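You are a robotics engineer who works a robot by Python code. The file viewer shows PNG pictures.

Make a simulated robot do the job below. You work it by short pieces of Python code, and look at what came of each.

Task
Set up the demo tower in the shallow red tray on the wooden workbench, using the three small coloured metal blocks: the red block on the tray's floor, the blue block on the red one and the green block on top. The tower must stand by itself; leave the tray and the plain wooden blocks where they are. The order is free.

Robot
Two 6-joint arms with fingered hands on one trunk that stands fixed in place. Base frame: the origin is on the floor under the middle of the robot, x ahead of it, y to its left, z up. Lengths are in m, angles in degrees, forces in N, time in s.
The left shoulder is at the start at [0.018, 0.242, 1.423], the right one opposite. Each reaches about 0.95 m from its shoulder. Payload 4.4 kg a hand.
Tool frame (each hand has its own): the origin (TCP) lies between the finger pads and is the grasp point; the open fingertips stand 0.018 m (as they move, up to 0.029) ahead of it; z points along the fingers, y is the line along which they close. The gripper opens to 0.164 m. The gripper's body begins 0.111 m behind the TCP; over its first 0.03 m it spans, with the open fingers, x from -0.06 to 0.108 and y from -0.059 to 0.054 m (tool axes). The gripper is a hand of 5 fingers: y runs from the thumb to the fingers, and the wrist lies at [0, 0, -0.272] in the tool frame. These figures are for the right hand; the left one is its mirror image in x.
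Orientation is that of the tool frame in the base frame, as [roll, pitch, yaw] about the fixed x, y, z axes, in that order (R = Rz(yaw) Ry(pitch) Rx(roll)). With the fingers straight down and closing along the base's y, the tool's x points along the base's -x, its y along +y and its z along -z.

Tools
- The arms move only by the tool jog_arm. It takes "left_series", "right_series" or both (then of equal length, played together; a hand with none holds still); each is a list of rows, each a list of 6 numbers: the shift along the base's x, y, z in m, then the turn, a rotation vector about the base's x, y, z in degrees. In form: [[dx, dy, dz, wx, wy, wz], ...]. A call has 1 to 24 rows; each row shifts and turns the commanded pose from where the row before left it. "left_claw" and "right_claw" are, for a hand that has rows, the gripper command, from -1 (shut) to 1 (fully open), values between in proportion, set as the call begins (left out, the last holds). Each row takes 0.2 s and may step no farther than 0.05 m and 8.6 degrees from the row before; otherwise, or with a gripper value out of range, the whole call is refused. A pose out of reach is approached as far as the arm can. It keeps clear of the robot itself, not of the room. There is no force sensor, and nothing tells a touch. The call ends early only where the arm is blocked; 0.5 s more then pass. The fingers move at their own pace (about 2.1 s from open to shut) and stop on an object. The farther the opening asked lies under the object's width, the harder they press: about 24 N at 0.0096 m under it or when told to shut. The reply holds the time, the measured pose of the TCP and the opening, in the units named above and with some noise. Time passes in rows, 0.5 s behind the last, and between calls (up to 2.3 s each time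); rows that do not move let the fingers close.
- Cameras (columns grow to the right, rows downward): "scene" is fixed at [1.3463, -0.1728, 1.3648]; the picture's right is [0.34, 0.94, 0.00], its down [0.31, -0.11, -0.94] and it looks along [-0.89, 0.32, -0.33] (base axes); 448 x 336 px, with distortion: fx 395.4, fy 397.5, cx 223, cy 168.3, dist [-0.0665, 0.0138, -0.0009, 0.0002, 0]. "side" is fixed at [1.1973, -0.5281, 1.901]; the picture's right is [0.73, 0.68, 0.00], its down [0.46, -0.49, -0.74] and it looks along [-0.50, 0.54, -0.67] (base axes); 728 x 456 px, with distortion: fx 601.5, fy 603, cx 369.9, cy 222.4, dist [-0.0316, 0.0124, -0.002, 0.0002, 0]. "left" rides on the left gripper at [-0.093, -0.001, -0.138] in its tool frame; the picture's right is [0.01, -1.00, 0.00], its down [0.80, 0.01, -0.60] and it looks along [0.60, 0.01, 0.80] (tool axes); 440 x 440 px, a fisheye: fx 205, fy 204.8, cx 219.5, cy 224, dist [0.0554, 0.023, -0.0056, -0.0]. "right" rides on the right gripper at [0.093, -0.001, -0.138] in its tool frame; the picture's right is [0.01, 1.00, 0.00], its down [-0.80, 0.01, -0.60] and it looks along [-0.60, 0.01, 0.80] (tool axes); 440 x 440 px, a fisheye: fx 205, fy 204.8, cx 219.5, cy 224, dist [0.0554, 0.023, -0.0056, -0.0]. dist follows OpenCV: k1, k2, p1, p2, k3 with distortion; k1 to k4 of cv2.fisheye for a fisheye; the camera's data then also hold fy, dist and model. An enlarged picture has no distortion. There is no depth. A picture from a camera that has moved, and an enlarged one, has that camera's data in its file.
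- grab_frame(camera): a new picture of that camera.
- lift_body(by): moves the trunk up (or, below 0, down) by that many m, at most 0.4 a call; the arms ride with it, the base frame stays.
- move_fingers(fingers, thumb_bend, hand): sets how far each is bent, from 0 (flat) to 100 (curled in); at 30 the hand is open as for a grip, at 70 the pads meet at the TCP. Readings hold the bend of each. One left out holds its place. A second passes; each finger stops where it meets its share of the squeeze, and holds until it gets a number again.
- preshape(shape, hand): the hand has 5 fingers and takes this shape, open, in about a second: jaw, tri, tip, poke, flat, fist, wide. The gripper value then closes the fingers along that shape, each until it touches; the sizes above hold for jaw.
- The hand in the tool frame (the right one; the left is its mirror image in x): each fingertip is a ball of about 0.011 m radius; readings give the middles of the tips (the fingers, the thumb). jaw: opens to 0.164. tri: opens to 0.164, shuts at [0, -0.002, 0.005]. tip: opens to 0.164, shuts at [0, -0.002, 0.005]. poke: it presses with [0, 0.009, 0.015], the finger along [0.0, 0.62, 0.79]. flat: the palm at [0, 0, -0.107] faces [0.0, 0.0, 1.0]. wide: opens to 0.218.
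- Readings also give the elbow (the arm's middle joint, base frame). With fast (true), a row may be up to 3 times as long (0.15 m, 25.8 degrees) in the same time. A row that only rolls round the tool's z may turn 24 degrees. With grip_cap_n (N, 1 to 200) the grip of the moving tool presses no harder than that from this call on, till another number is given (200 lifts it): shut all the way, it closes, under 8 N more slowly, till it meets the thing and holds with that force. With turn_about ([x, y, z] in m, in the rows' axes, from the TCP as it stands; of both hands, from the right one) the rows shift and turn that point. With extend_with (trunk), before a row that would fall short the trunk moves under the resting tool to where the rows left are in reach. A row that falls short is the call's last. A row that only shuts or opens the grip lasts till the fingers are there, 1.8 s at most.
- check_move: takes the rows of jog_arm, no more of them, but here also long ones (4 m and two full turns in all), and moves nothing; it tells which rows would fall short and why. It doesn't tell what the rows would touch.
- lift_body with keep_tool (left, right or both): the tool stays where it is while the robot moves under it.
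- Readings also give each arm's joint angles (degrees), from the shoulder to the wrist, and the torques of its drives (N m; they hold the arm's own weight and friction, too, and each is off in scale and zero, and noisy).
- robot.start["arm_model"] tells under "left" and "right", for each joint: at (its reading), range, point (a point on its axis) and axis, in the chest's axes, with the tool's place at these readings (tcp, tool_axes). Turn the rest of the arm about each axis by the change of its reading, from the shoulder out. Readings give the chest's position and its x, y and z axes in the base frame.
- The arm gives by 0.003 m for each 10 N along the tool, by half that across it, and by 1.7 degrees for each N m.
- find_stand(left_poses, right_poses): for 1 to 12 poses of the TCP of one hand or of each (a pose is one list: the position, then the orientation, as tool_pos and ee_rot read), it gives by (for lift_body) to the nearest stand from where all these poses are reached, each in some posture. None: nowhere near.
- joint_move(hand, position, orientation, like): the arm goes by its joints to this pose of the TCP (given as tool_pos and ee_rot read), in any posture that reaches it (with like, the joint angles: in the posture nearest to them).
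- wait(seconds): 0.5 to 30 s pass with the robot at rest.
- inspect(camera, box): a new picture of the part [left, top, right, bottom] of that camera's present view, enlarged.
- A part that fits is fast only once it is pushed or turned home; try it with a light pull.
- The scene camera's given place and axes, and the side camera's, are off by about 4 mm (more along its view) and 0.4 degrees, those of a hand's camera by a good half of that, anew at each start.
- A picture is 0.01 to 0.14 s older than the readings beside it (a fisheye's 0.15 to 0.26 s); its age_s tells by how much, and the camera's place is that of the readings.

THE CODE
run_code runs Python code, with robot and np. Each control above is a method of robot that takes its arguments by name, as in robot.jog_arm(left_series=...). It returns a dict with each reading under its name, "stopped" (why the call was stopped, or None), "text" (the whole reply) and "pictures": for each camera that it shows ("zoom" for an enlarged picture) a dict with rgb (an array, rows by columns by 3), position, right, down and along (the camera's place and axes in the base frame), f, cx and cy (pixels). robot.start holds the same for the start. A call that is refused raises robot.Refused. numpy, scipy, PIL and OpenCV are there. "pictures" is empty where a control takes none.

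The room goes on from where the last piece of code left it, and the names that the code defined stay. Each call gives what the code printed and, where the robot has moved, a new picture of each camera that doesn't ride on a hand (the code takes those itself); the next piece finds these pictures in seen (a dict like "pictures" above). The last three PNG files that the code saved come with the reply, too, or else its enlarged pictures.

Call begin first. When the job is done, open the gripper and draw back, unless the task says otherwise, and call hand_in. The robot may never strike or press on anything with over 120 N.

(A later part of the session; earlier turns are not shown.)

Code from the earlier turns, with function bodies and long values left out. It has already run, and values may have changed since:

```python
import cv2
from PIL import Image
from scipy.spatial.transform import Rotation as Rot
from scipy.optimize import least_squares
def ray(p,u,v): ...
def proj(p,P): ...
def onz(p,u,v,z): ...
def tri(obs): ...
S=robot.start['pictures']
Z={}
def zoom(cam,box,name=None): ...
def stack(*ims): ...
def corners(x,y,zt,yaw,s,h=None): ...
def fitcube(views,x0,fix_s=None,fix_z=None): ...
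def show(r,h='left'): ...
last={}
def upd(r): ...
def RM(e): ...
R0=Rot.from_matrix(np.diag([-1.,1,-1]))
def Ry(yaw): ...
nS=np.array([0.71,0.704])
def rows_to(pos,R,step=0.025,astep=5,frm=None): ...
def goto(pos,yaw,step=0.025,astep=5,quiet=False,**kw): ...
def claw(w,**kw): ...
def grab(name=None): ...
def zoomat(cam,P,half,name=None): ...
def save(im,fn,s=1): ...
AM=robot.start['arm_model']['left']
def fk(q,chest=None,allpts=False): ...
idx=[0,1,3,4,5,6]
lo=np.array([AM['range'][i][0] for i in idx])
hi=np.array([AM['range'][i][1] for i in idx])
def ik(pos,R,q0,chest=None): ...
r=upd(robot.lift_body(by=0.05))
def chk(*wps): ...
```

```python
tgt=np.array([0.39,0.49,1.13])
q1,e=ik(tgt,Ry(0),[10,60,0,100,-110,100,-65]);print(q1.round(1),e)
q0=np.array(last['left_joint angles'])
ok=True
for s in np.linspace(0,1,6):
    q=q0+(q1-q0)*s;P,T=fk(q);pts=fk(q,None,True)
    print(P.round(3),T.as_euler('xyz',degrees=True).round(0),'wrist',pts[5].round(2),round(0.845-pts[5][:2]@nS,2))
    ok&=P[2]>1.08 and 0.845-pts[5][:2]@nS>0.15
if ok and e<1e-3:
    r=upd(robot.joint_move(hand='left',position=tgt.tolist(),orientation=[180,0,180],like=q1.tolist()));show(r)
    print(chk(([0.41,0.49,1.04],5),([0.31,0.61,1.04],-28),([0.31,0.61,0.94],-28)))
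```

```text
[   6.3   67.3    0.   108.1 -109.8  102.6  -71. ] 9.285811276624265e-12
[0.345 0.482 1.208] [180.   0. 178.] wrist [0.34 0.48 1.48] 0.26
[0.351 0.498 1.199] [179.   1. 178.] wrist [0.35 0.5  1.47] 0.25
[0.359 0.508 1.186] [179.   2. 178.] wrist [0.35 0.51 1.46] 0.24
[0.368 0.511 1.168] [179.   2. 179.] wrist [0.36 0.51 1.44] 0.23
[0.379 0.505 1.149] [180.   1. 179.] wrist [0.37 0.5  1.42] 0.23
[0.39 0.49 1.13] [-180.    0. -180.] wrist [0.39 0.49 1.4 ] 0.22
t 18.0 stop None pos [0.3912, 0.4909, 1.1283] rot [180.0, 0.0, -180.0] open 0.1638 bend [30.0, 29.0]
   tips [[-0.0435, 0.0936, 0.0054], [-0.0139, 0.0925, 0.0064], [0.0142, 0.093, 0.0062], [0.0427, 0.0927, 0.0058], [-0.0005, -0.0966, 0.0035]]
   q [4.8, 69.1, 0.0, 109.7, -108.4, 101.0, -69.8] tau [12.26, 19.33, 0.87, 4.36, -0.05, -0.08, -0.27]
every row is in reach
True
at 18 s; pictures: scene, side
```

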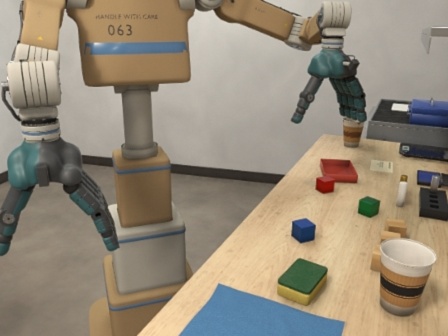

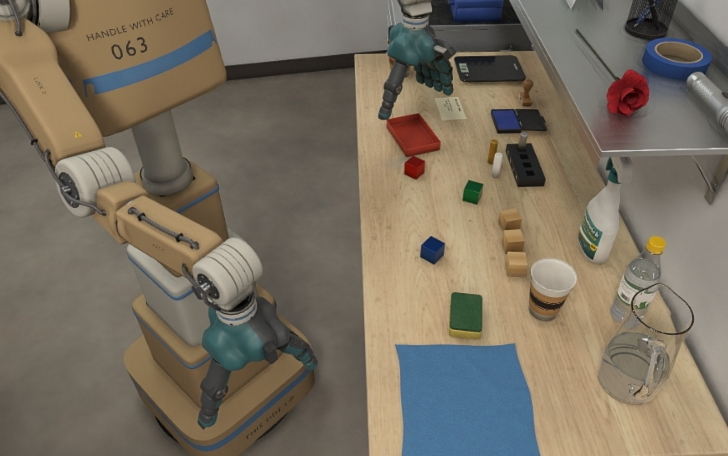

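```python
def settle():
    r=upd(robot.wait(seconds=0.5));return r
def sgo(pos,yaw,**kw):
    if not chk((pos,yaw)): raise RuntimeError('out of reach')
    return goto(pos,yaw,**kw)
RED=np.array([0.413,0.494,0.927]);TR=np.array([0.308,0.61,0.92])
grab('v2');zoomat('left',RED,40,'v2r');zoomat('left',TR,70,'v2t')
sgo([0.41,0.494,1.02],5);settle()
grab('v3');zoomat('left',RED,45,'v3r')
sgo([0.308,0.61,1.02],-28);settle()
grab('v4');zoomat('left',TR,100,'v4t');zoomat('left',RED,50,'v4r')
save(stack(Z['v2r']['rgb'],Z['v3r']['rgb'],Z['v4r']['rgb']),'a.png')
save(Z['v2t'],'b.png',2);save(Z['v4t'],'c.png',2)
```

```text
every row is in reach
t 20.2 pos [0.4107, 0.4929, 1.0214] rot [-179.9, 0.0, -174.9] open 0.1638 elbow [0.0782, 0.5182, 1.2552] q [5.1, 51.4, 0.0, 99.4, -127.6, 100.4, -76.0] chest [0.008, 0.0029, 1.4718]
every row is in reach
t 23.1 pos [0.3047, 0.6094, 1.0201] rot [-179.9, -0.3, 152.0] open 0.1638 elbow [-0.0137, 0.5856, 1.3943] q [-18.3, 76.8, 0.0, 97.3, -104.6, 74.2, -116.1] chest [0.0089, 0.0044, 1.4724]
at 24 s; pictures: scene, side, a.png, b.png, c.png
```

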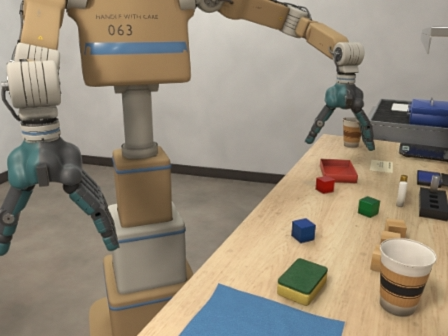

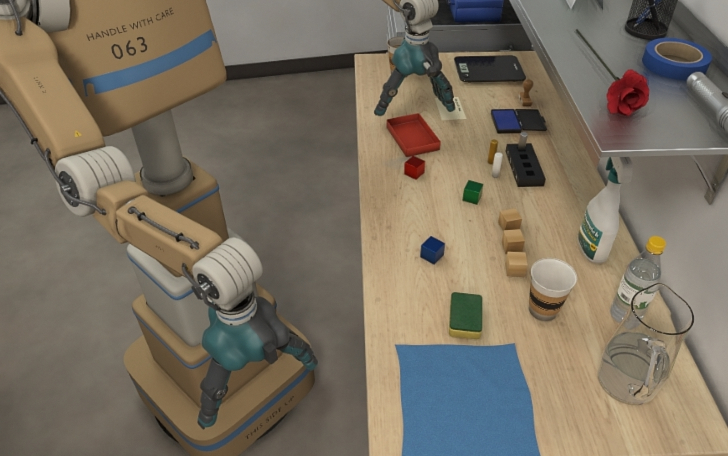

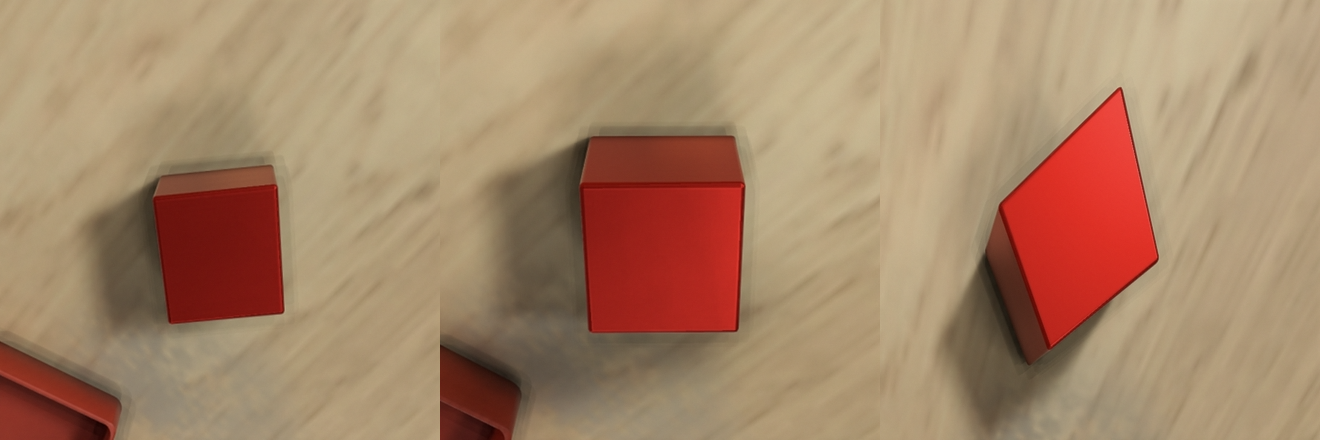

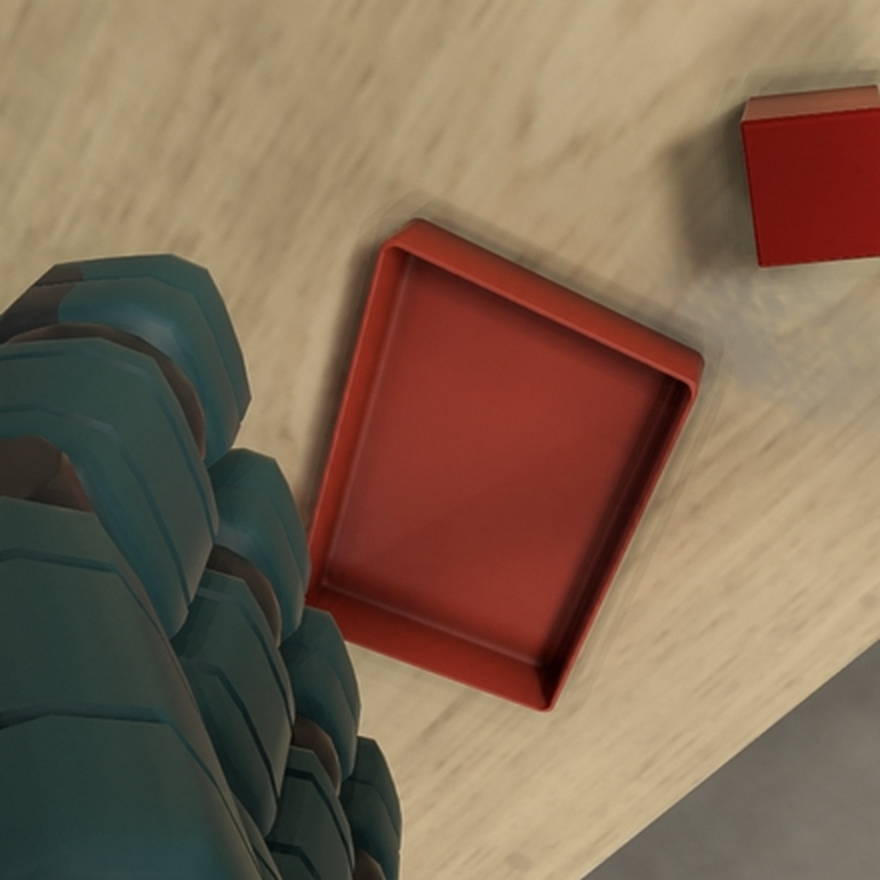

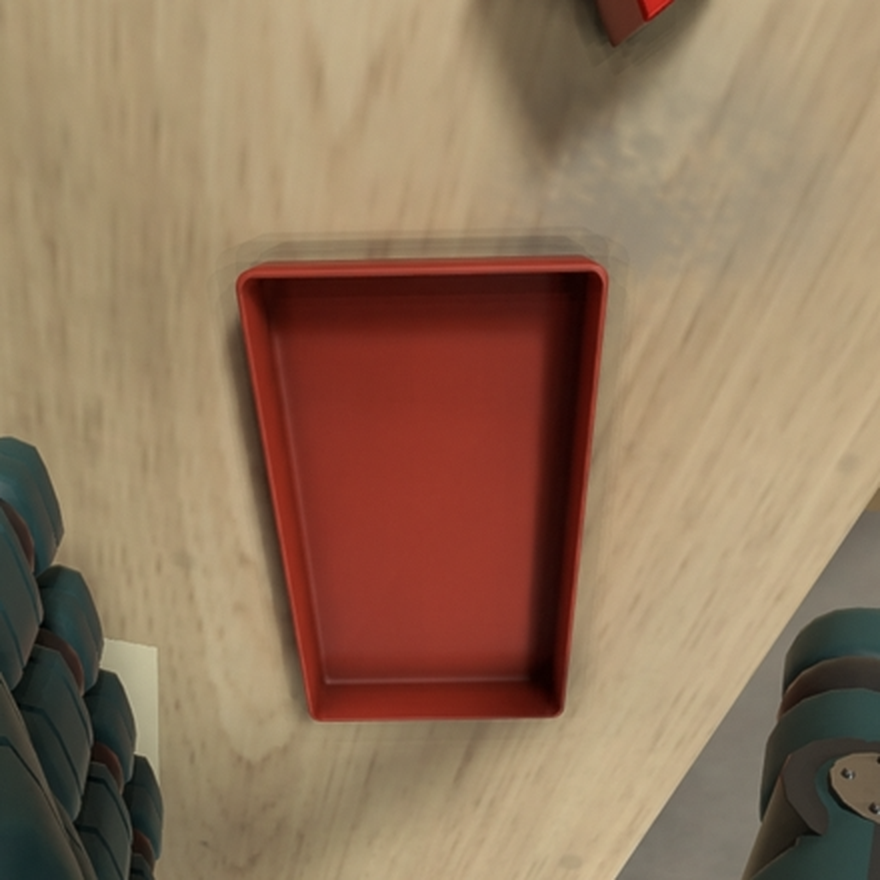

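```python
from scipy.spatial import ConvexHull
def mask(p,col):
    im=cv2.resize(p['rgb'],None,fx=2,fy=2,interpolation=cv2.INTER_CUBIC).astype(float)+3
    R,G,B=im[...,0],im[...,1],im[...,2]
    if col=='red': m=(R>1.55*G)
    if col=='blue': m=(B>1.08*R)&(B>1.1*G)
    if col=='green': m=(G>1.15*R)&(G>1.12*B)
    return cv2.morphologyEx(m.astype(np.uint8),cv2.MORPH_OPEN,np.ones((3,3),np.uint8))
def contour(p,col):
    cs,_=cv2.findContours(mask(p,col),cv2.RETR_EXTERNAL,cv2.CHAIN_APPROX_NONE)
    c=np.vstack([c[:,0] for c in cs if len(c)>60]).astype(float)
    H,W=p['rgb'].shape[:2];c=(c+.5)/2-.5
    return c[(c[:,0]>1)&(c[:,1]>1)&(c[:,0]<W-2)&(c[:,1]<H-2)]
def hulld(uv,pts):
    e=ConvexHull(uv).equations
    return (pts@e[:,:2].T+e[:,2]).max(1)
def traypts(x,y,yaw,L,W,z0,H,r=0.005):
    o=[]
    for k,(a,b) in enumerate([(1,1),(-1,1),(-1,-1),(1,-1)]):
        for t in np.radians(np.linspace(0,90,4)+90*k): o.append([a*(L/2-r)+r*np.cos(t),b*(W/2-r)+r*np.sin(t)])
    o=np.array(o);c,s=np.cos(np.radians(yaw)),np.sin(np.radians(yaw));o=o@np.array([[c,s],[-s,c]])+[x,y]
    return np.vstack([np.c_[o,np.full(len(o),z)] for z in (z0+0.001,z0+H)])
def corr(p,c):
    A=np.stack([p['right'],p['down'],p['along']],1)
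    A2=A@Rot.from_rotvec(np.radians(c[3:6])).as_matrix()
    q=dict(p);q['position']=np.array(p['position'])+A@c[:3];q['right'],q['down'],q['along']=A2.T
    return q
def camof(n): return 'side' if n.startswith('s_') else 'scene' if n.startswith('c_') else 'left'
PAR={'left':np.zeros(6),'side':np.zeros(6),'scene':np.zeros(6),'z0':np.array([.907]),'s':np.array([.039]),
 'red':np.array([.413,.492,5]),'blue':np.array([.641,.281,4]),'green':np.array([.586,.512,19]),'tray':np.array([.308,.61,-28,.158,.103,.028])}
def model(P,o):
    if o=='tray': t=P['tray'];return traypts(t[0],t[1],t[2],t[3],t[4],P['z0'][0],t[5])
    c=P[o];return corners(c[0],c[1],P['z0'][0]+P['s'][0],c[2],P['s'][0])
OBS=[('s_tray','red'),('c_tray','red'),('s_tray','tray'),('c_tray','tray'),('s_blue','blue'),('c_blue','blue'),('s_green','green'),('c_green','green'),
 ('l0','red'),('l0','tray'),('v1z','red'),('v1z','tray'),('v2r','red'),('v2t','tray'),('v3r','red'),('v4r','red'),('v4t','tray')]
CT={}
def bundle(OBS,gates=(0.008,0.004,0.002,0.0012)):
    keys=list(PAR);sz=[len(PAR[k]) for k in keys];names=sorted({n for n,o in OBS if camof(n)=='left'})
    def unpack(x):
        P={};i=0
        for k,s in zip(keys,sz):P[k]=x[i:i+s];i+=s
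        for n in names:P['n_'+n]=x[i:i+6];i+=6
        return P
    def cam(P,n):
        p=corr(Z[n],P[camof(n)])
        return corr(p,P['n_'+n]) if n in names else p
    def dist(P,n,o,pts):
        p=cam(P,n);M=model(P,o);sc=((M.mean(0)-p['position'])@p['along'])/p['f']
        return (hulld(proj(p,M),pts)+0.25)*sc
    x=np.r_[np.concatenate([PAR[k] for k in keys]),np.zeros(6*len(names))]
    for g in gates:
        P=unpack(x);sel=[]
        for n,o in OBS:
            col='red' if o=='tray' else o
            if (n,col) not in CT: CT[(n,col)]=contour(Z[n],col)
            c=CT[(n,col)];c=c[np.abs(dist(P,n,o,c))<g];sel.append(c[::max(1,len(c)//60)])
        def res(x):
            P=unpack(x);r=[dist(P,n,o,c)/0.001 for (n,o),c in zip(OBS,sel)]
            r.append(P['left']/[.002,.002,.002,.25,.25,.25])
            for k in('side','scene'): r.append(P[k]/[.004,.004,.006,.4,.4,.4])
            for n in names: r.append(P['n_'+n]/[.0004,.0004,.0004,.07,.07,.07])
            return np.concatenate(r)
        s=least_squares(res,x,x_scale='jac',loss='soft_l1',max_nfev=12);x=s.x
    P=unpack(x)
    for k in keys: PAR[k]=P[k].copy();print(k,P[k].round(4))
    print([(n,o,len(c),round(float(np.std(dist(P,n,o,c))*1000),2)) for (n,o),c in zip(OBS,sel)])
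    print({n:(P['n_'+n][:3]*1000).round(1).tolist() for n in names})
import time;t0=time.time();bundle(OBS);print(time.time()-t0)
def cc(n): return corr(Z[n],PAR[camof(n)])
def overlay(n,Ms,s=1):
    im=cv2.resize(Z[n]['rgb'],None,fx=s,fy=s,interpolation=cv2.INTER_CUBIC).copy();p=cc(n)
    for M in Ms:
        uv=(proj(p,M)+.5)*s-.5;k=len(M)//2
        for i in range(k):
            for a,b in [(i,(i+1)%k),(k+i,k+(i+1)%k)]+([(i,k+i)] if k==4 else []):
                cv2.line(im,tuple(int(x) for x in np.round(uv[a]*8)),tuple(int(x) for x in np.round(uv[b]*8)),(0,255,255),1,cv2.LINE_AA,3)
    return im
Ms=[model(PAR,'red'),model(PAR,'tray')]
save(overlay('v4t',Ms,2),'a.png');save(stack(overlay('s_tray',Ms),overlay('c_tray',Ms)),'b.png')
```

```text
left [ 6.000e-04 -1.000e-04  1.900e-03  3.222e-01  1.654e-01 -1.128e-01]
side [-0.0029 -0.0091  0.0041 -0.3722  0.1756 -0.0459]
scene [ 0.0029 -0.0048 -0.0008 -0.2798  0.2041 -0.1604]
z0 [0.9042]
s [0.039]
red [0.4129 0.4941 4.8866]
blue [0.6396 0.2852 3.8555]
green [ 0.5864  0.5166 19.0361]
tray [  0.3061   0.6158 -27.5111   0.1564   0.104    0.0277]
[('s_tray', 'red', 66, 0.18), ('c_tray', 'red', 65, 0.2), ('s_tray', 'tray', 61, 0.27), ('c_tray', 'tray', 63, 0.27), ('s_blue', 'blue', 63, 0.1), ('c_blue', 'blue', 64, 0.09), ('s_green', 'green', 61, 0.21), ('c_green', 'green', 61, 0.1), ('l0', 'red', 67, 0.38), ('l0', 'tray', 61, 0.24), ('v1z', 'red', 63, 0.33), ('v1z', 'tray', 61, 0.31), ('v2r', 'red', 61, 0.25), ('v2t', 'tray', 63, 0.26), ('v3r', 'red', 62, 0.17), ('v4r', 'red', 63, 0.19), ('v4t', 'tray', 63, 0.25)]
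{'l0': [0.6, 0.1, -0.1], 'v1z': [0.0, 0.0, -0.0], 'v2r': [0.0, -0.2, -0.1], 'v2t': [0.1, -0.3, -0.0], 'v3r': [-0.5, 0.8, 0.0], 'v4r': [-0.1, -0.0, 0.1], 'v4t': [-0.1, -0.0, 0.1]}
22.952595472335815
at 24 s; pictures: a.png, b.png
```

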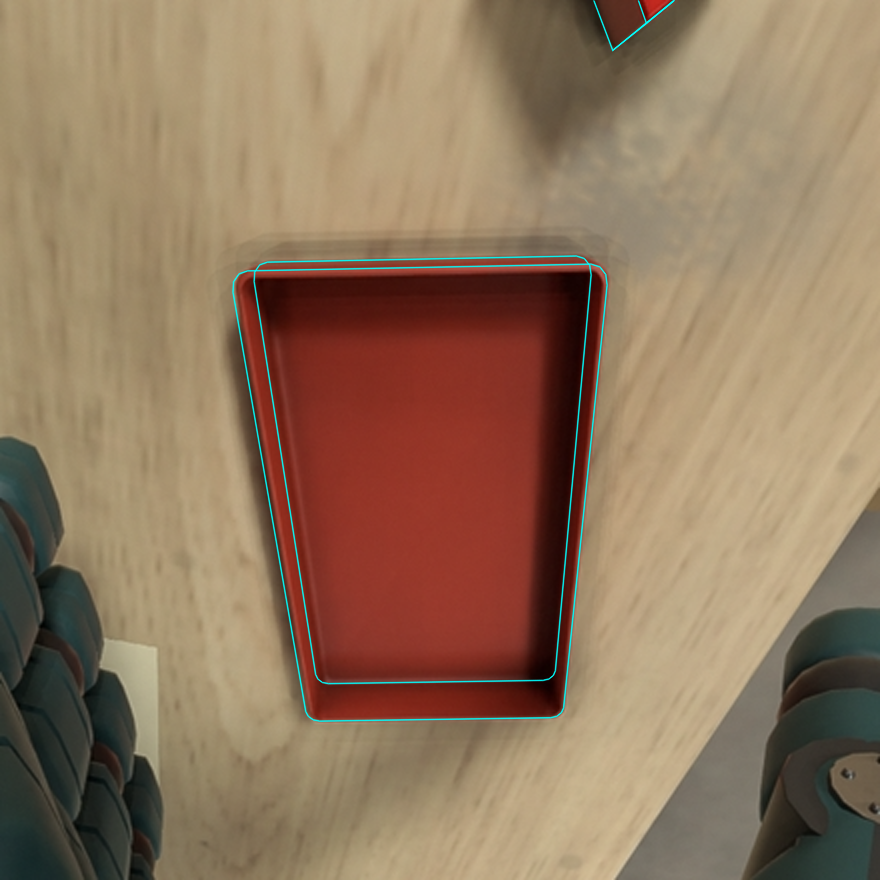

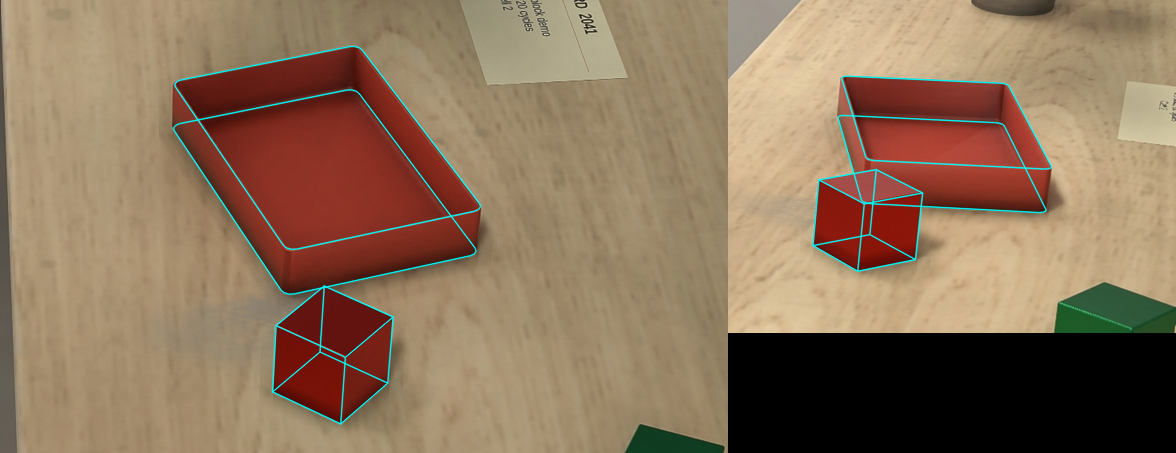

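```python
claw(0.039)
sgo([0.3061,0.6158,0.985],-27.5);r=settle();show(r)
def toolT(r=None):
    r=r or last;return np.array(r['left_tool_pos']),RM(r['left_ee_rot'])
def tipsW(r=None):
    r=r or last;P,R=toolT(r);return R.apply(np.array(r['left_fingertips']))+P
def draw_tips(im,n,s,rad=0.011):
    p=cc(n);T=tipsW();uv=(proj(p,T)+.5)*s-.5
    for t,u in zip(T,uv):
        cv2.circle(im,tuple(int(x) for x in np.round(u*8)),int(8*s*rad*p['f']/((t-p['position'])@p['along'])),(255,255,0),1,cv2.LINE_AA,3)
    return im
zoomat('scene',[0.306,0.616,0.965],28,'c_1');zoomat('side',[0.306,0.616,0.965],40,'s_1');zoomat('left',[0.306,0.616,0.96],90,'v5')
save(draw_tips(overlay('c_1',[model(PAR,'tray')],2.5),'c_1',2.5),'a.png')
save(draw_tips(overlay('s_1',[model(PAR,'tray')],1.5),'s_1',1.5),'b.png')
save(draw_tips(overlay('v5',[model(PAR,'tray')],2),'v5',2),'c.png')
```

```text
open 0.0392 [[-0.043, 0.0298, 0.0068], [-0.0141, 0.0307, 0.0076], [0.0149, 0.0305, 0.0066], [0.0432, 0.0301, 0.0061], [0.0005, -0.0338, 0.0026]] None
every row is in reach
t 28.0 pos [0.3069, 0.616, 0.9845] rot [180.0, 0.1, 152.6] open 0.0385 elbow [-0.0139, 0.5731, 1.3486] q [-15.4, 69.4, 0.0, 92.9, -110.8, 76.0, -119.3] chest [0.0091, 0.0044, 1.4724]
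t 28.5 stop None pos [0.307, 0.6159, 0.9846] rot [180.0, 0.1, 152.6] open 0.0385 bend [61.0, 60.0]
   tips [[-0.043, 0.0298, 0.0068], [-0.0141, 0.0307, 0.0076], [0.0149, 0.0305, 0.0066], [0.0432, 0.0301, 0.0061], [0.0005, -0.0338, 0.0026]]
   q [-15.4, 69.4, 0.0, 92.9, -110.8, 75.9, -119.3] tau [6.25, 20.92, 0.58, 4.4, -0.04, -0.21, -0.14]
at 29 s; pictures: scene, side, a.png, b.png, c.png
```

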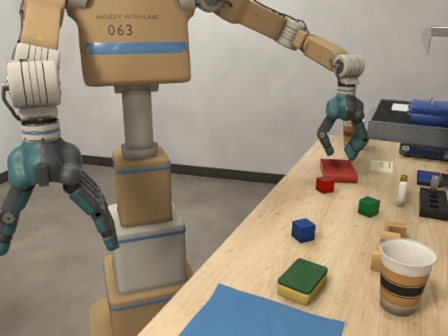

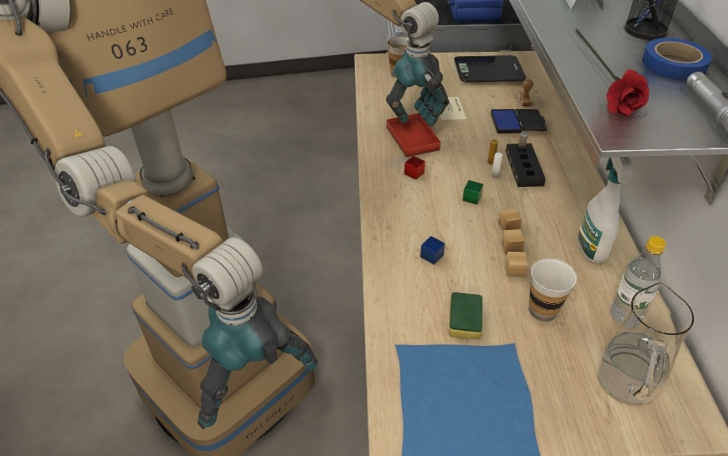

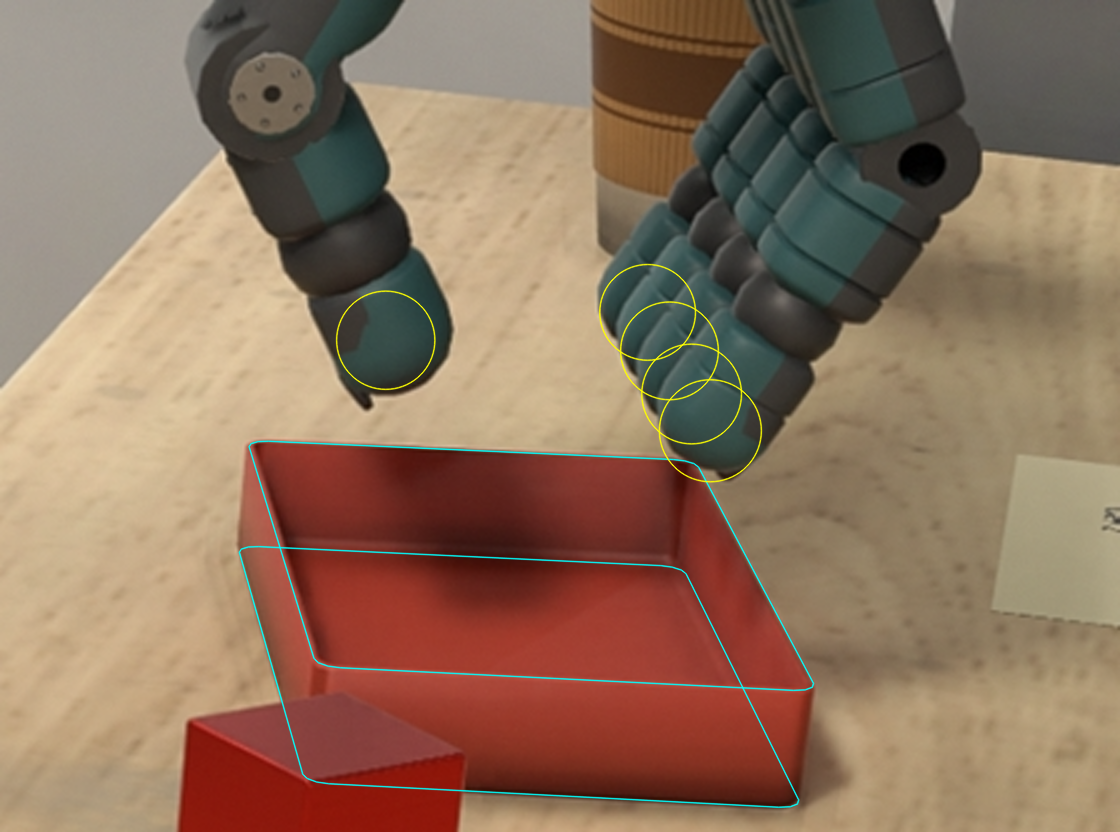

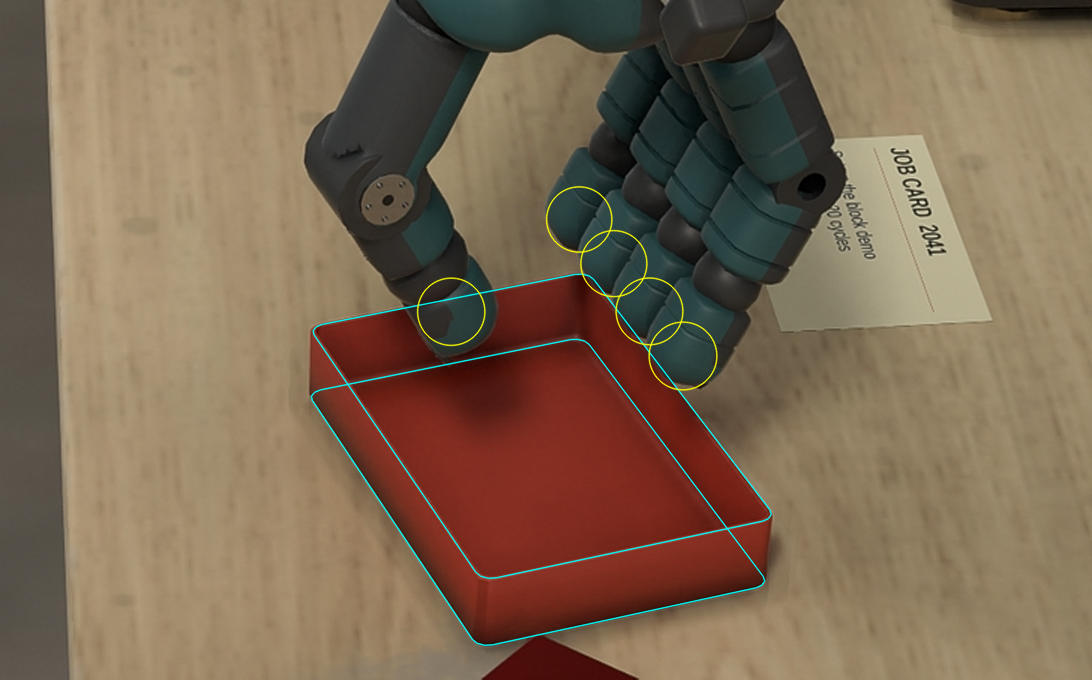

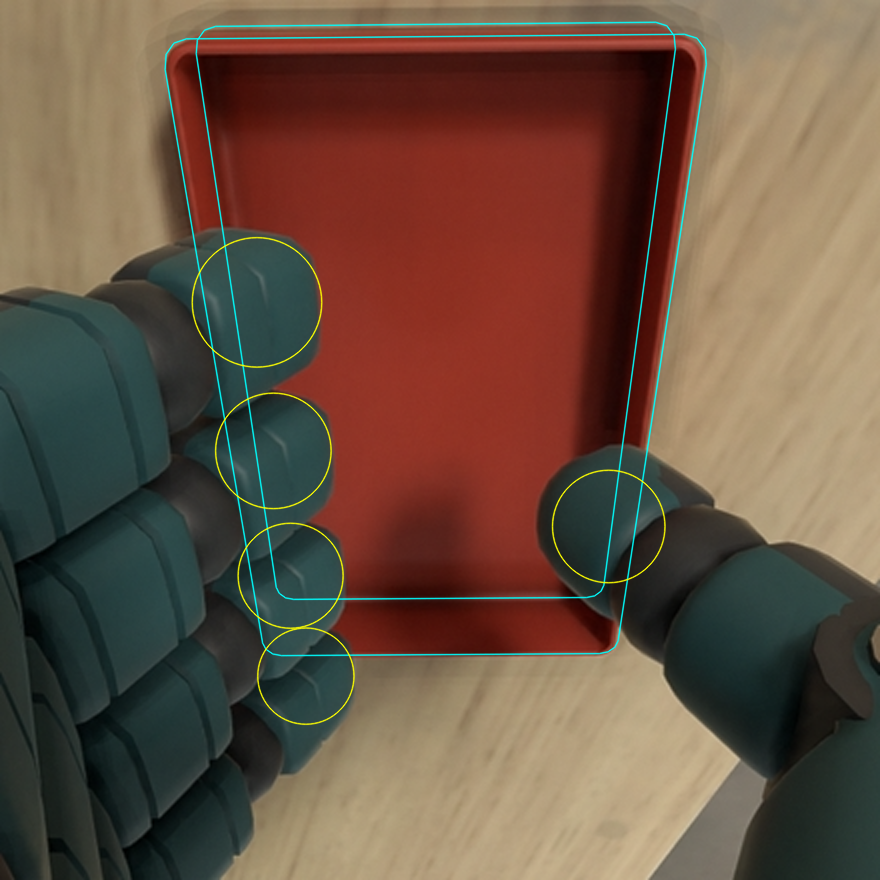

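```python
sgo([0.32,0.60,1.03],-27.5)
claw(0.11)
sgo([0.32,0.60,1.03],60,astep=7)
settle();zoomat('left',TR,100,'v6t')
sgo([0.3061,0.6158,1.02],152.5,astep=7)
settle();zoomat('left',TR,100,'v7t');zoomat('left',RED,50,'v7r')
sgo([0.4129,0.4941,1.01],184.9)
settle();zoomat('left',RED,50,'v8r');grab('v8')
Ms=[model(PAR,'red'),model(PAR,'tray')]
save(stack(overlay('v6t',Ms),overlay('v7t',Ms)),'a.png',1.5);save(stack(overlay('v7r',Ms),overlay('v8r',Ms)),'b.png',1.5);save(Z['v8'],'c.png',2)
```

```text
every row is in reach
t 29.4 pos [0.3196, 0.5989, 1.0295] rot [179.8, 0.0, 152.5] open 0.0385 elbow [-0.006, 0.5857, 1.3883] q [-15.7, 76.2, 0.0, 98.4, -105.5, 76.7, -113.8] chest [0.0089, 0.0037, 1.472]
open 0.1099 [[-0.0435, 0.0661, 0.0073], [-0.0136, 0.0662, 0.0066], [0.0137, 0.0657, 0.0074], [0.0428, 0.0656, 0.0063], [0.0004, -0.0685, 0.0039]] None
every row is in reach
t 34.3 pos [0.3193, 0.6014, 1.0304] rot [179.9, 0.2, -120.1] open 0.1107 elbow [-0.0066, 0.5858, 1.3876] q [-15.6, 76.3, 0.0, 98.2, -105.4, 76.7, -26.6] chest [0.0086, 0.0042, 1.472]
every row is in reach
t 38.0 pos [0.308, 0.6161, 1.0217] rot [179.7, 0.0, -27.3] open 0.1107 elbow [-0.0109, 0.5902, 1.394] q [-17.6, 76.9, 0.0, 95.8, -103.8, 74.3, 63.2] chest [0.0076, 0.0043, 1.4712]
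every row is in reach
t 41.1 pos [0.4135, 0.4943, 1.0076] rot [-179.7, 0.0, 4.7] open 0.1107 elbow [0.0768, 0.513, 1.2465] q [5.2, 49.5, 0.0, 97.9, -130.1, 99.8, 102.3] chest [0.0094, 0.0028, 1.4722]
at 42 s; pictures: scene, side, a.png, b.png, c.png
```

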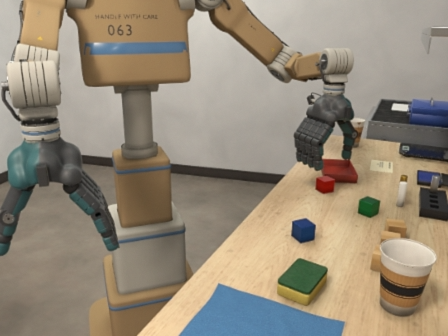

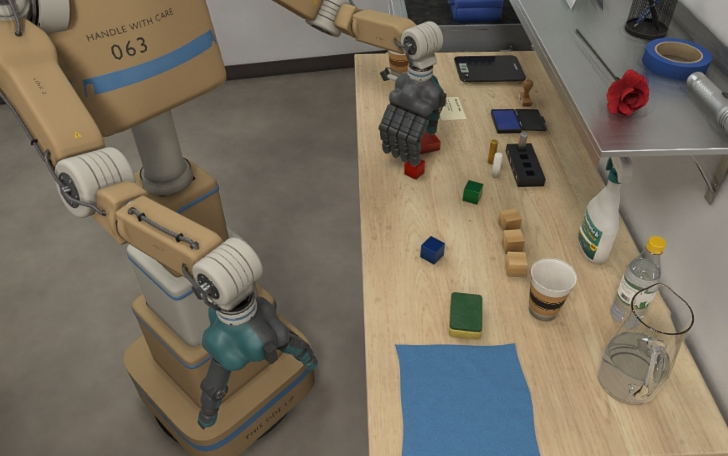

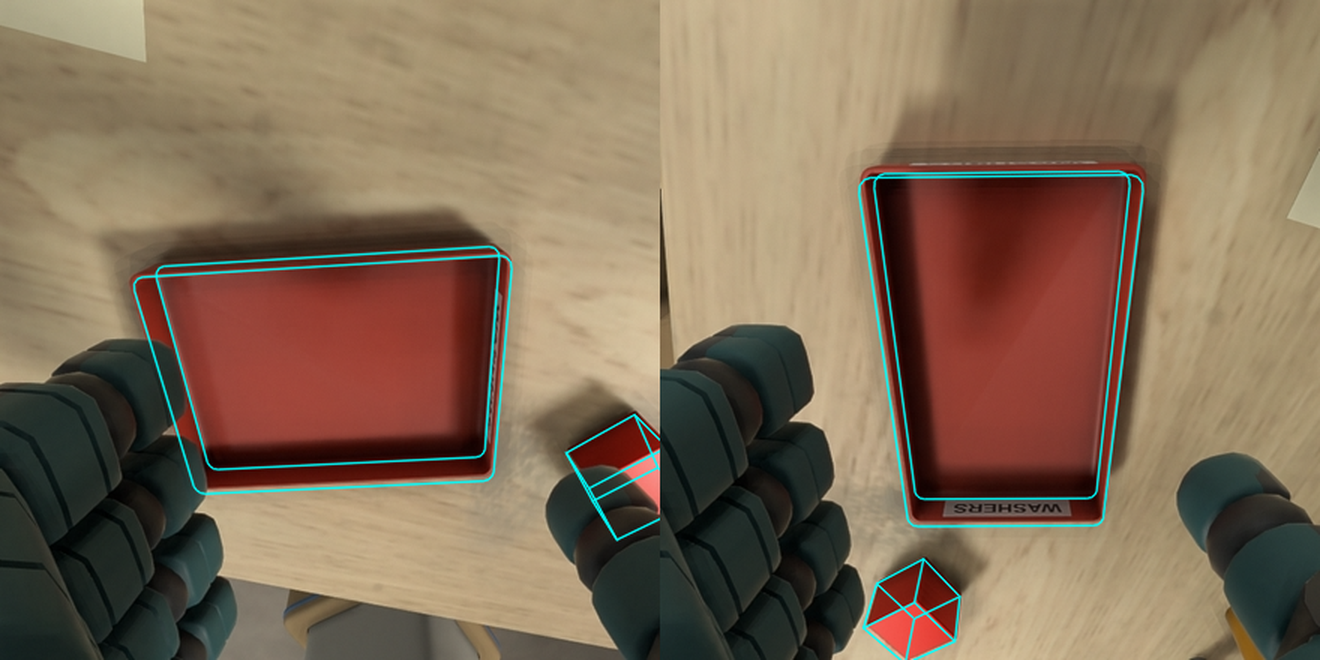

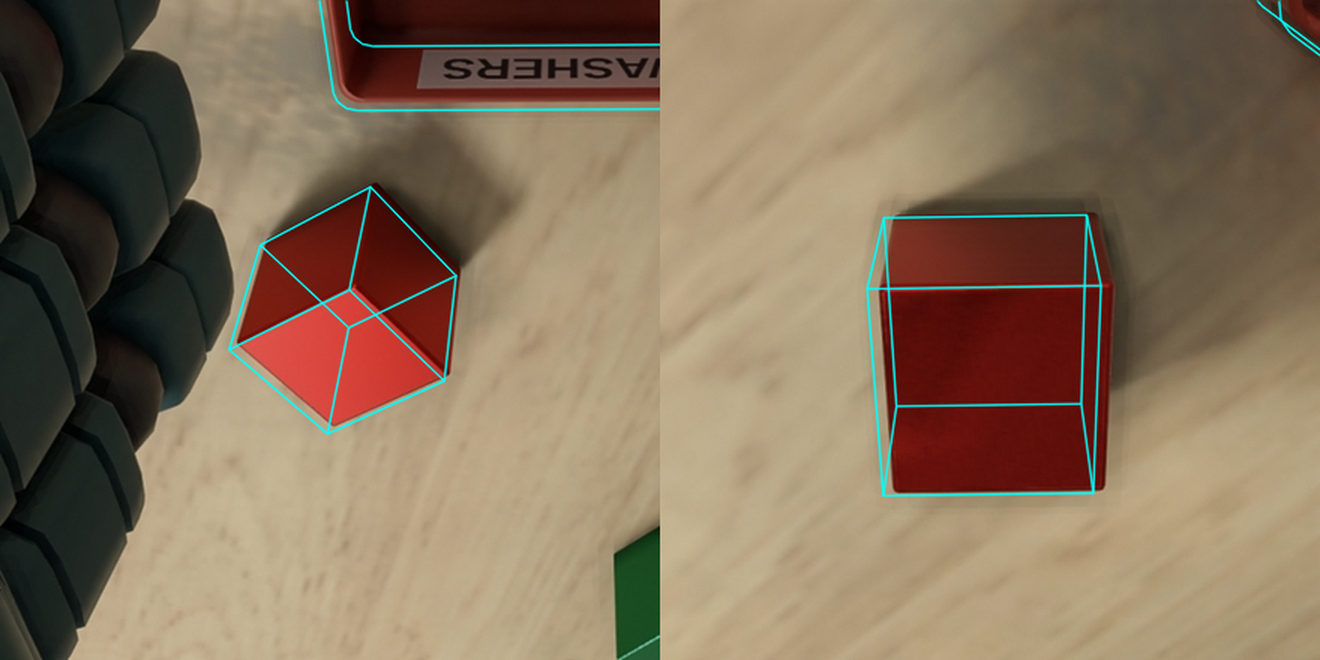

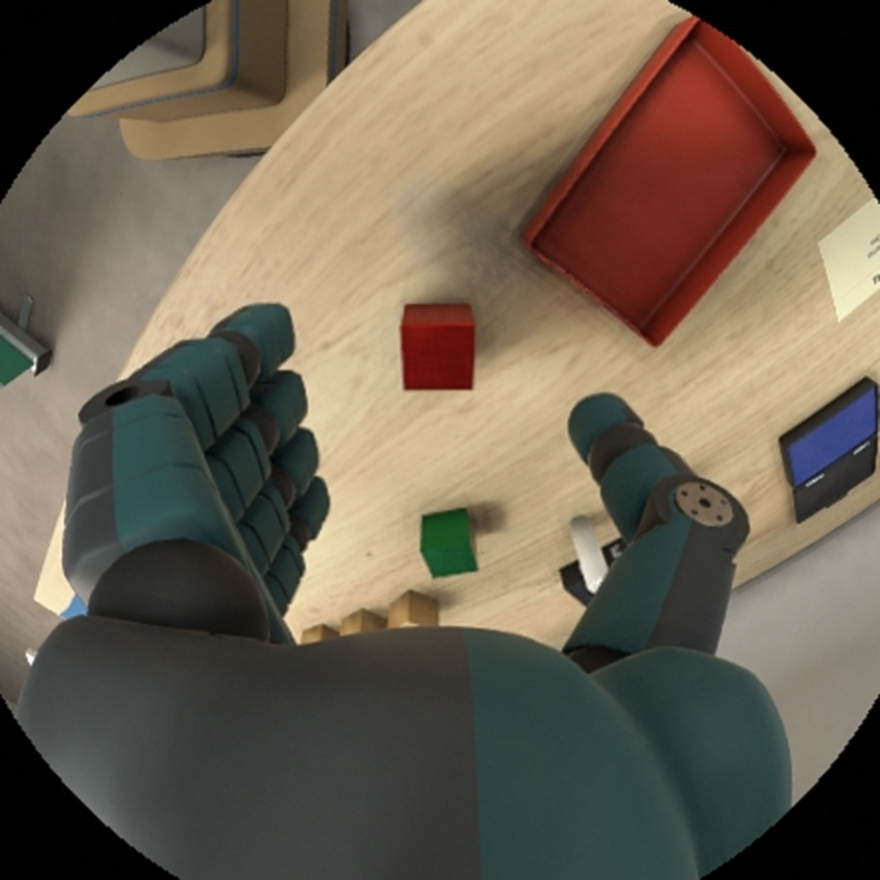

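```python
zoomat('left',[0.586,0.517,0.925],35,'v8g')
OBS+=[('v6t','tray'),('v7t','tray'),('v7r','red'),('v8r','red'),('v5','tray'),('v8g','green')]
bundle(OBS,gates=(0.005,0.002,0.0012))
def fit_free(names,col,x0,free=('x','y','yaw'),gates=(0.006,0.003,0.0012),excl=None,verbose=True):
    # x0: centre x,y,z, yaw, tilt x, tilt y
    x0=np.array(x0,float);K=['x','y','z','yaw','rx','ry'];ii=[K.index(k) for k in free];s=PAR['s'][0]
    def M(x):
        C=corners(0,0,s/2,x[3],s);return Rot.from_rotvec([x[4],x[5],0],degrees=True).apply(C)+x[:3]
    def dist(x,n,pts):
        p=cc(n);m=M(x);return (hulld(proj(p,m),pts)+.25)*((m.mean(0)-p['position'])@p['along'])/p['f']
    cs={n:contour(Z[n],col) for n in names};x=x0.copy()
    for g in gates:
        sel={n:c[np.abs(dist(x,n,c))<g] for n,c in cs.items()};sel={n:c[::max(1,len(c)//150)] for n,c in sel.items() if len(c)}
        def res(v):
            y=x.copy();y[ii]=v;return np.r_[np.concatenate([dist(y,n,c)/.0005 for n,c in sel.items()]),(y-x0)/[.005,.005,.005,3,3,3]]
        r=least_squares(res,x[ii],x_scale=np.array([.001,.001,.001,1,1,1])[ii],loss='soft_l1');x[ii]=r.x
    if verbose: print(names,col,x.round(4),{n:(len(c),round(float(np.std(dist(x,n,c))*1000),2)) for n,c in sel.items()})
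    return x,M(x)
z0=PAR['z0'][0]
x,_=fit_free(['v8r'],'red',[*PAR['red'][:2],z0+.0195,PAR['red'][2],0,0])
claw(0.075)
sgo([x[0],x[1],0.965],180+x[3],step=0.015);settle();show(last)
zoomat('left',RED,70,'v9r');zoomat('scene',RED+[0,0,.02],22,'c_2')
x,Mr=fit_free(['v9r'],'red',x)
save(draw_tips(overlay('v9r',[Mr],2),'v9r',2),'a.png');save(draw_tips(overlay('c_2',[model(PAR,'red')],2),'c_2',2),'b.png')
```

```text
left [ 1.000e-04 -3.000e-04  1.500e-03  1.214e-01  8.260e-02 -6.880e-02]
side [-0.0025 -0.0087  0.0042 -0.328   0.1649  0.0021]
scene [ 0.0025 -0.005  -0.0006 -0.2759  0.2485 -0.1471]
z0 [0.9042]
s [0.039]
red [0.4124 0.4951 4.7893]
blue [0.6392 0.2857 3.8968]
green [ 0.5862  0.5173 18.7711]
tray [ 3.05200e-01  6.17200e-01 -2.75671e+01  1.57300e-01  1.04300e-01
  2.73000e-02]
[('s_tray', 'red', 66, 0.18), ('c_tray', 'red', 65, 0.19), ('s_tray', 'tray', 61, 0.22), ('c_tray', 'tray', 63, 0.3), ('s_blue', 'blue', 63, 0.1), ('c_blue', 'blue', 64, 0.09), ('s_green', 'green', 60, 0.19), ('c_green', 'green', 61, 0.09), ('l0', 'red', 67, 0.4), ('l0', 'tray', 61, 0.25), ('v1z', 'red', 63, 0.36), ('v1z', 'tray', 61, 0.29), ('v2r', 'red', 61, 0.26), ('v2t', 'tray', 63, 0.29), ('v3r', 'red', 62, 0.17), ('v4r', 'red', 63, 0.19), ('v4t', 'tray', 63, 0.25), ('v6t', 'tray', 61, 0.37), ('v7t', 'tray', 63, 0.35), ('v7r', 'red', 65, 0.12), ('v8r', 'red', 61, 0.14), ('v5', 'tray', 62, 0.17), ('v8g', 'green', 62, 0.19)]
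{'l0': [0.6, 0.0, -0.2], 'v1z': [-0.0, -0.1, -0.1], 'v2r': [-0.0, -0.4, -0.1], 'v2t': [0.1, -0.4, -0.0], 'v3r': [-0.7, 0.6, 0.0], 'v4r': [-0.0, 0.1, 0.4], 'v4t': [-0.2, 0.2, 0.4], 'v5': [0.1, -0.1, -0.1], 'v6t': [0.0, 0.3, -0.1], 'v7r': [0.0, 0.0, -0.1], 'v7t': [0.2, 0.1, 0.2], 'v8g': [0.0, 0.0, -0.1], 'v8r': [-0.2, -0.3, 0.0]}
['v8r'] red [0.4128 0.4954 0.9237 4.6936 0.     0.    ] {'v8r': (160, 0.13)}
open 0.0732 [[-0.043, 0.0488, 0.0069], [-0.0138, 0.0484, 0.0082], [0.0138, 0.049, 0.0073], [0.0429, 0.0492, 0.0068], [0.0004, -0.0501, 0.0037]] None
every row is in reach
t 44.2 pos [0.4117, 0.4962, 0.9676] rot [179.6, 0.0, 4.7] open 0.0741 elbow [0.0774, 0.4947, 1.2264] q [4.6, 45.4, 0.0, 92.9, -134.1, 96.0, 98.2] chest [0.0095, 0.0029, 1.4722]
t 44.7 stop None pos [0.4117, 0.4961, 0.9678] rot [179.6, -0.1, 4.7] open 0.0741 bend [52.0, 52.0]
   tips [[-0.043, 0.0488, 0.0069], [-0.0138, 0.0484, 0.0082], [0.0138, 0.049, 0.0073], [0.0429, 0.0492, 0.0068], [0.0003, -0.0505, 0.0031]]
   q [4.5, 45.4, 0.0, 93.0, -134.1, 96.0, 98.2] tau [12.18, 16.24, 0.67, 8.39, 0.21, -0.13, -0.16]
['v9r'] red [0.4122 0.4941 0.9237 4.5305 0.     0.    ] {'v9r': (175, 0.14)}
at 45 s; pictures: scene, side, a.png, b.png
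```

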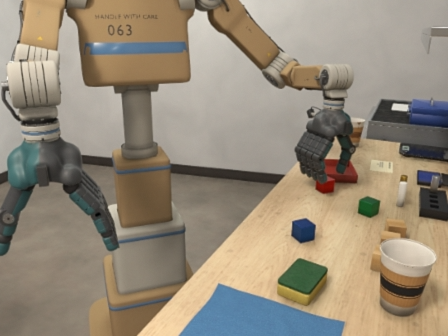

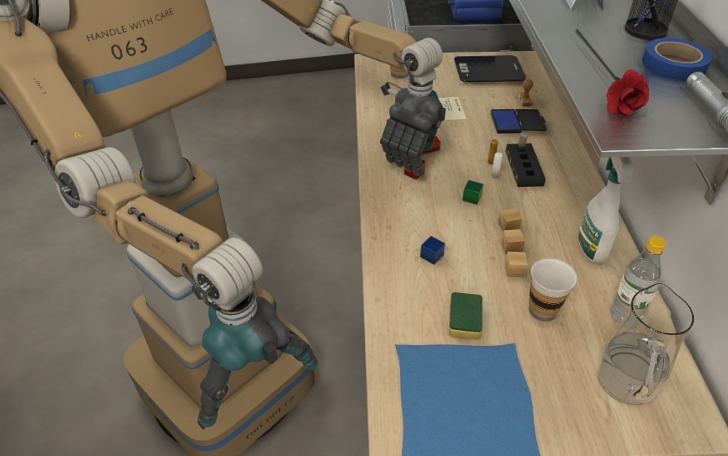

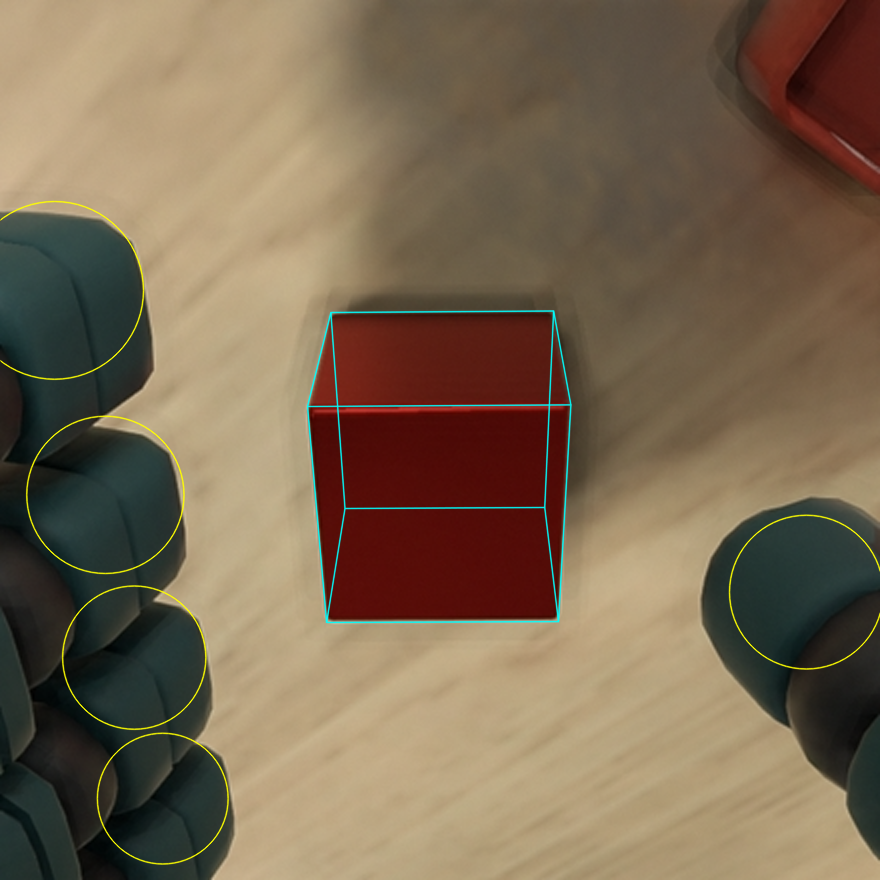

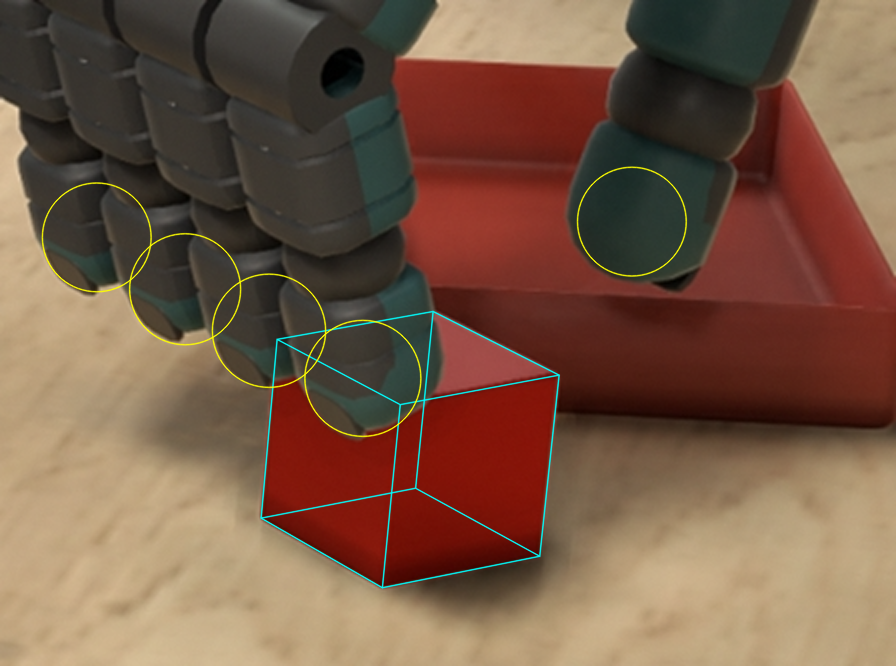

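```python
def fine(pos,yaw,tol=0.0008,n=3,step=0.01):
    R=Ry(yaw) if np.isscalar(yaw) else yaw
    for i in range(n):
        goto(pos,R,step=step,quiet=True);settle()
        e=np.array(last['left_tool_pos'])-pos;a=np.linalg.norm((RM(last['left_ee_rot'])*R.inv()).as_rotvec(degrees=True))
        if last['stopped'] or (np.abs(e).max()<tol and a<0.4): break
    print('fine',i+1,'err mm',(e*1000).round(1),'pos',last['left_tool_pos'],'rot',last['left_ee_rot'],'open',last['left_opening'],'tau',last['left_joint torques'])
fine(np.array([0.4123,0.4947,0.9385]),184.7)
zoomat('left',RED,70,'v10r')
x,Mr=fit_free(['v10r'],'red',x,free=('x','y','z','yaw'))
P,R=toolT();print('block in tool',R.inv().apply(x[:3]-P).round(4))
claw(0.05)
r=claw(0.027);settle();show(last)
zoomat('left',RED,70,'v11r');zoomat('scene',RED+[0,0,.02],22,'c_2')
x,Mr=fit_free(['v11r'],'red',x,free=('x','y','z','yaw'))
save(draw_tips(overlay('v11r',[Mr],2),'v11r',2),'a.png');save(draw_tips(overlay('c_2',[model(PAR,'red')],2),'c_2',2),'b.png')
```

```text
fine 3 err mm [-0.3  0.9  0.1] pos [0.412, 0.4956, 0.9386] rot [179.9, 0.0, 4.7] open 0.0741 tau [12.2, 16.11, 0.48, 8.82, 0.22, -0.13, -0.19]
['v10r'] red [0.4137 0.4949 0.9225 4.6495 0.     0.    ] {'v10r': (152, 0.11)}
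block in tool [0.0016 0.0008 0.0161]
open 0.0503 [[-0.0429, 0.0354, 0.0062], [-0.0134, 0.0369, 0.0067], [0.0143, 0.0357, 0.0057], [0.0426, 0.0367, 0.0062], [0.0001, -0.0383, 0.0031]] None
open 0.0382 [[-0.0427, 0.0297, 0.0054], [-0.0142, 0.0298, 0.0065], [0.0135, 0.03, 0.0057], [0.0428, 0.0304, 0.0063], [0.0012, -0.0295, 0.0024]] None
t 51.0 stop None pos [0.4119, 0.4955, 0.9385] rot [179.8, 0.0, 4.7] open 0.0372 bend [61.0, 61.0]
   tips [[-0.0427, 0.0297, 0.0054], [-0.0142, 0.0298, 0.0065], [0.0135, 0.03, 0.0057], [0.0428, 0.0304, 0.0063], [0.0012, -0.0295, 0.0024]]
   q [4.4, 42.2, 0.0, 89.8, -137.7, 93.7, 95.9] tau [12.45, 15.95, 1.13, 8.34, 0.2, -0.11, -0.13]
['v11r'] red [0.414  0.4935 0.923  3.5787 0.     0.    ] {'v11r': (169, 0.37)}
at 51 s; pictures: scene, side, a.png, b.png
```

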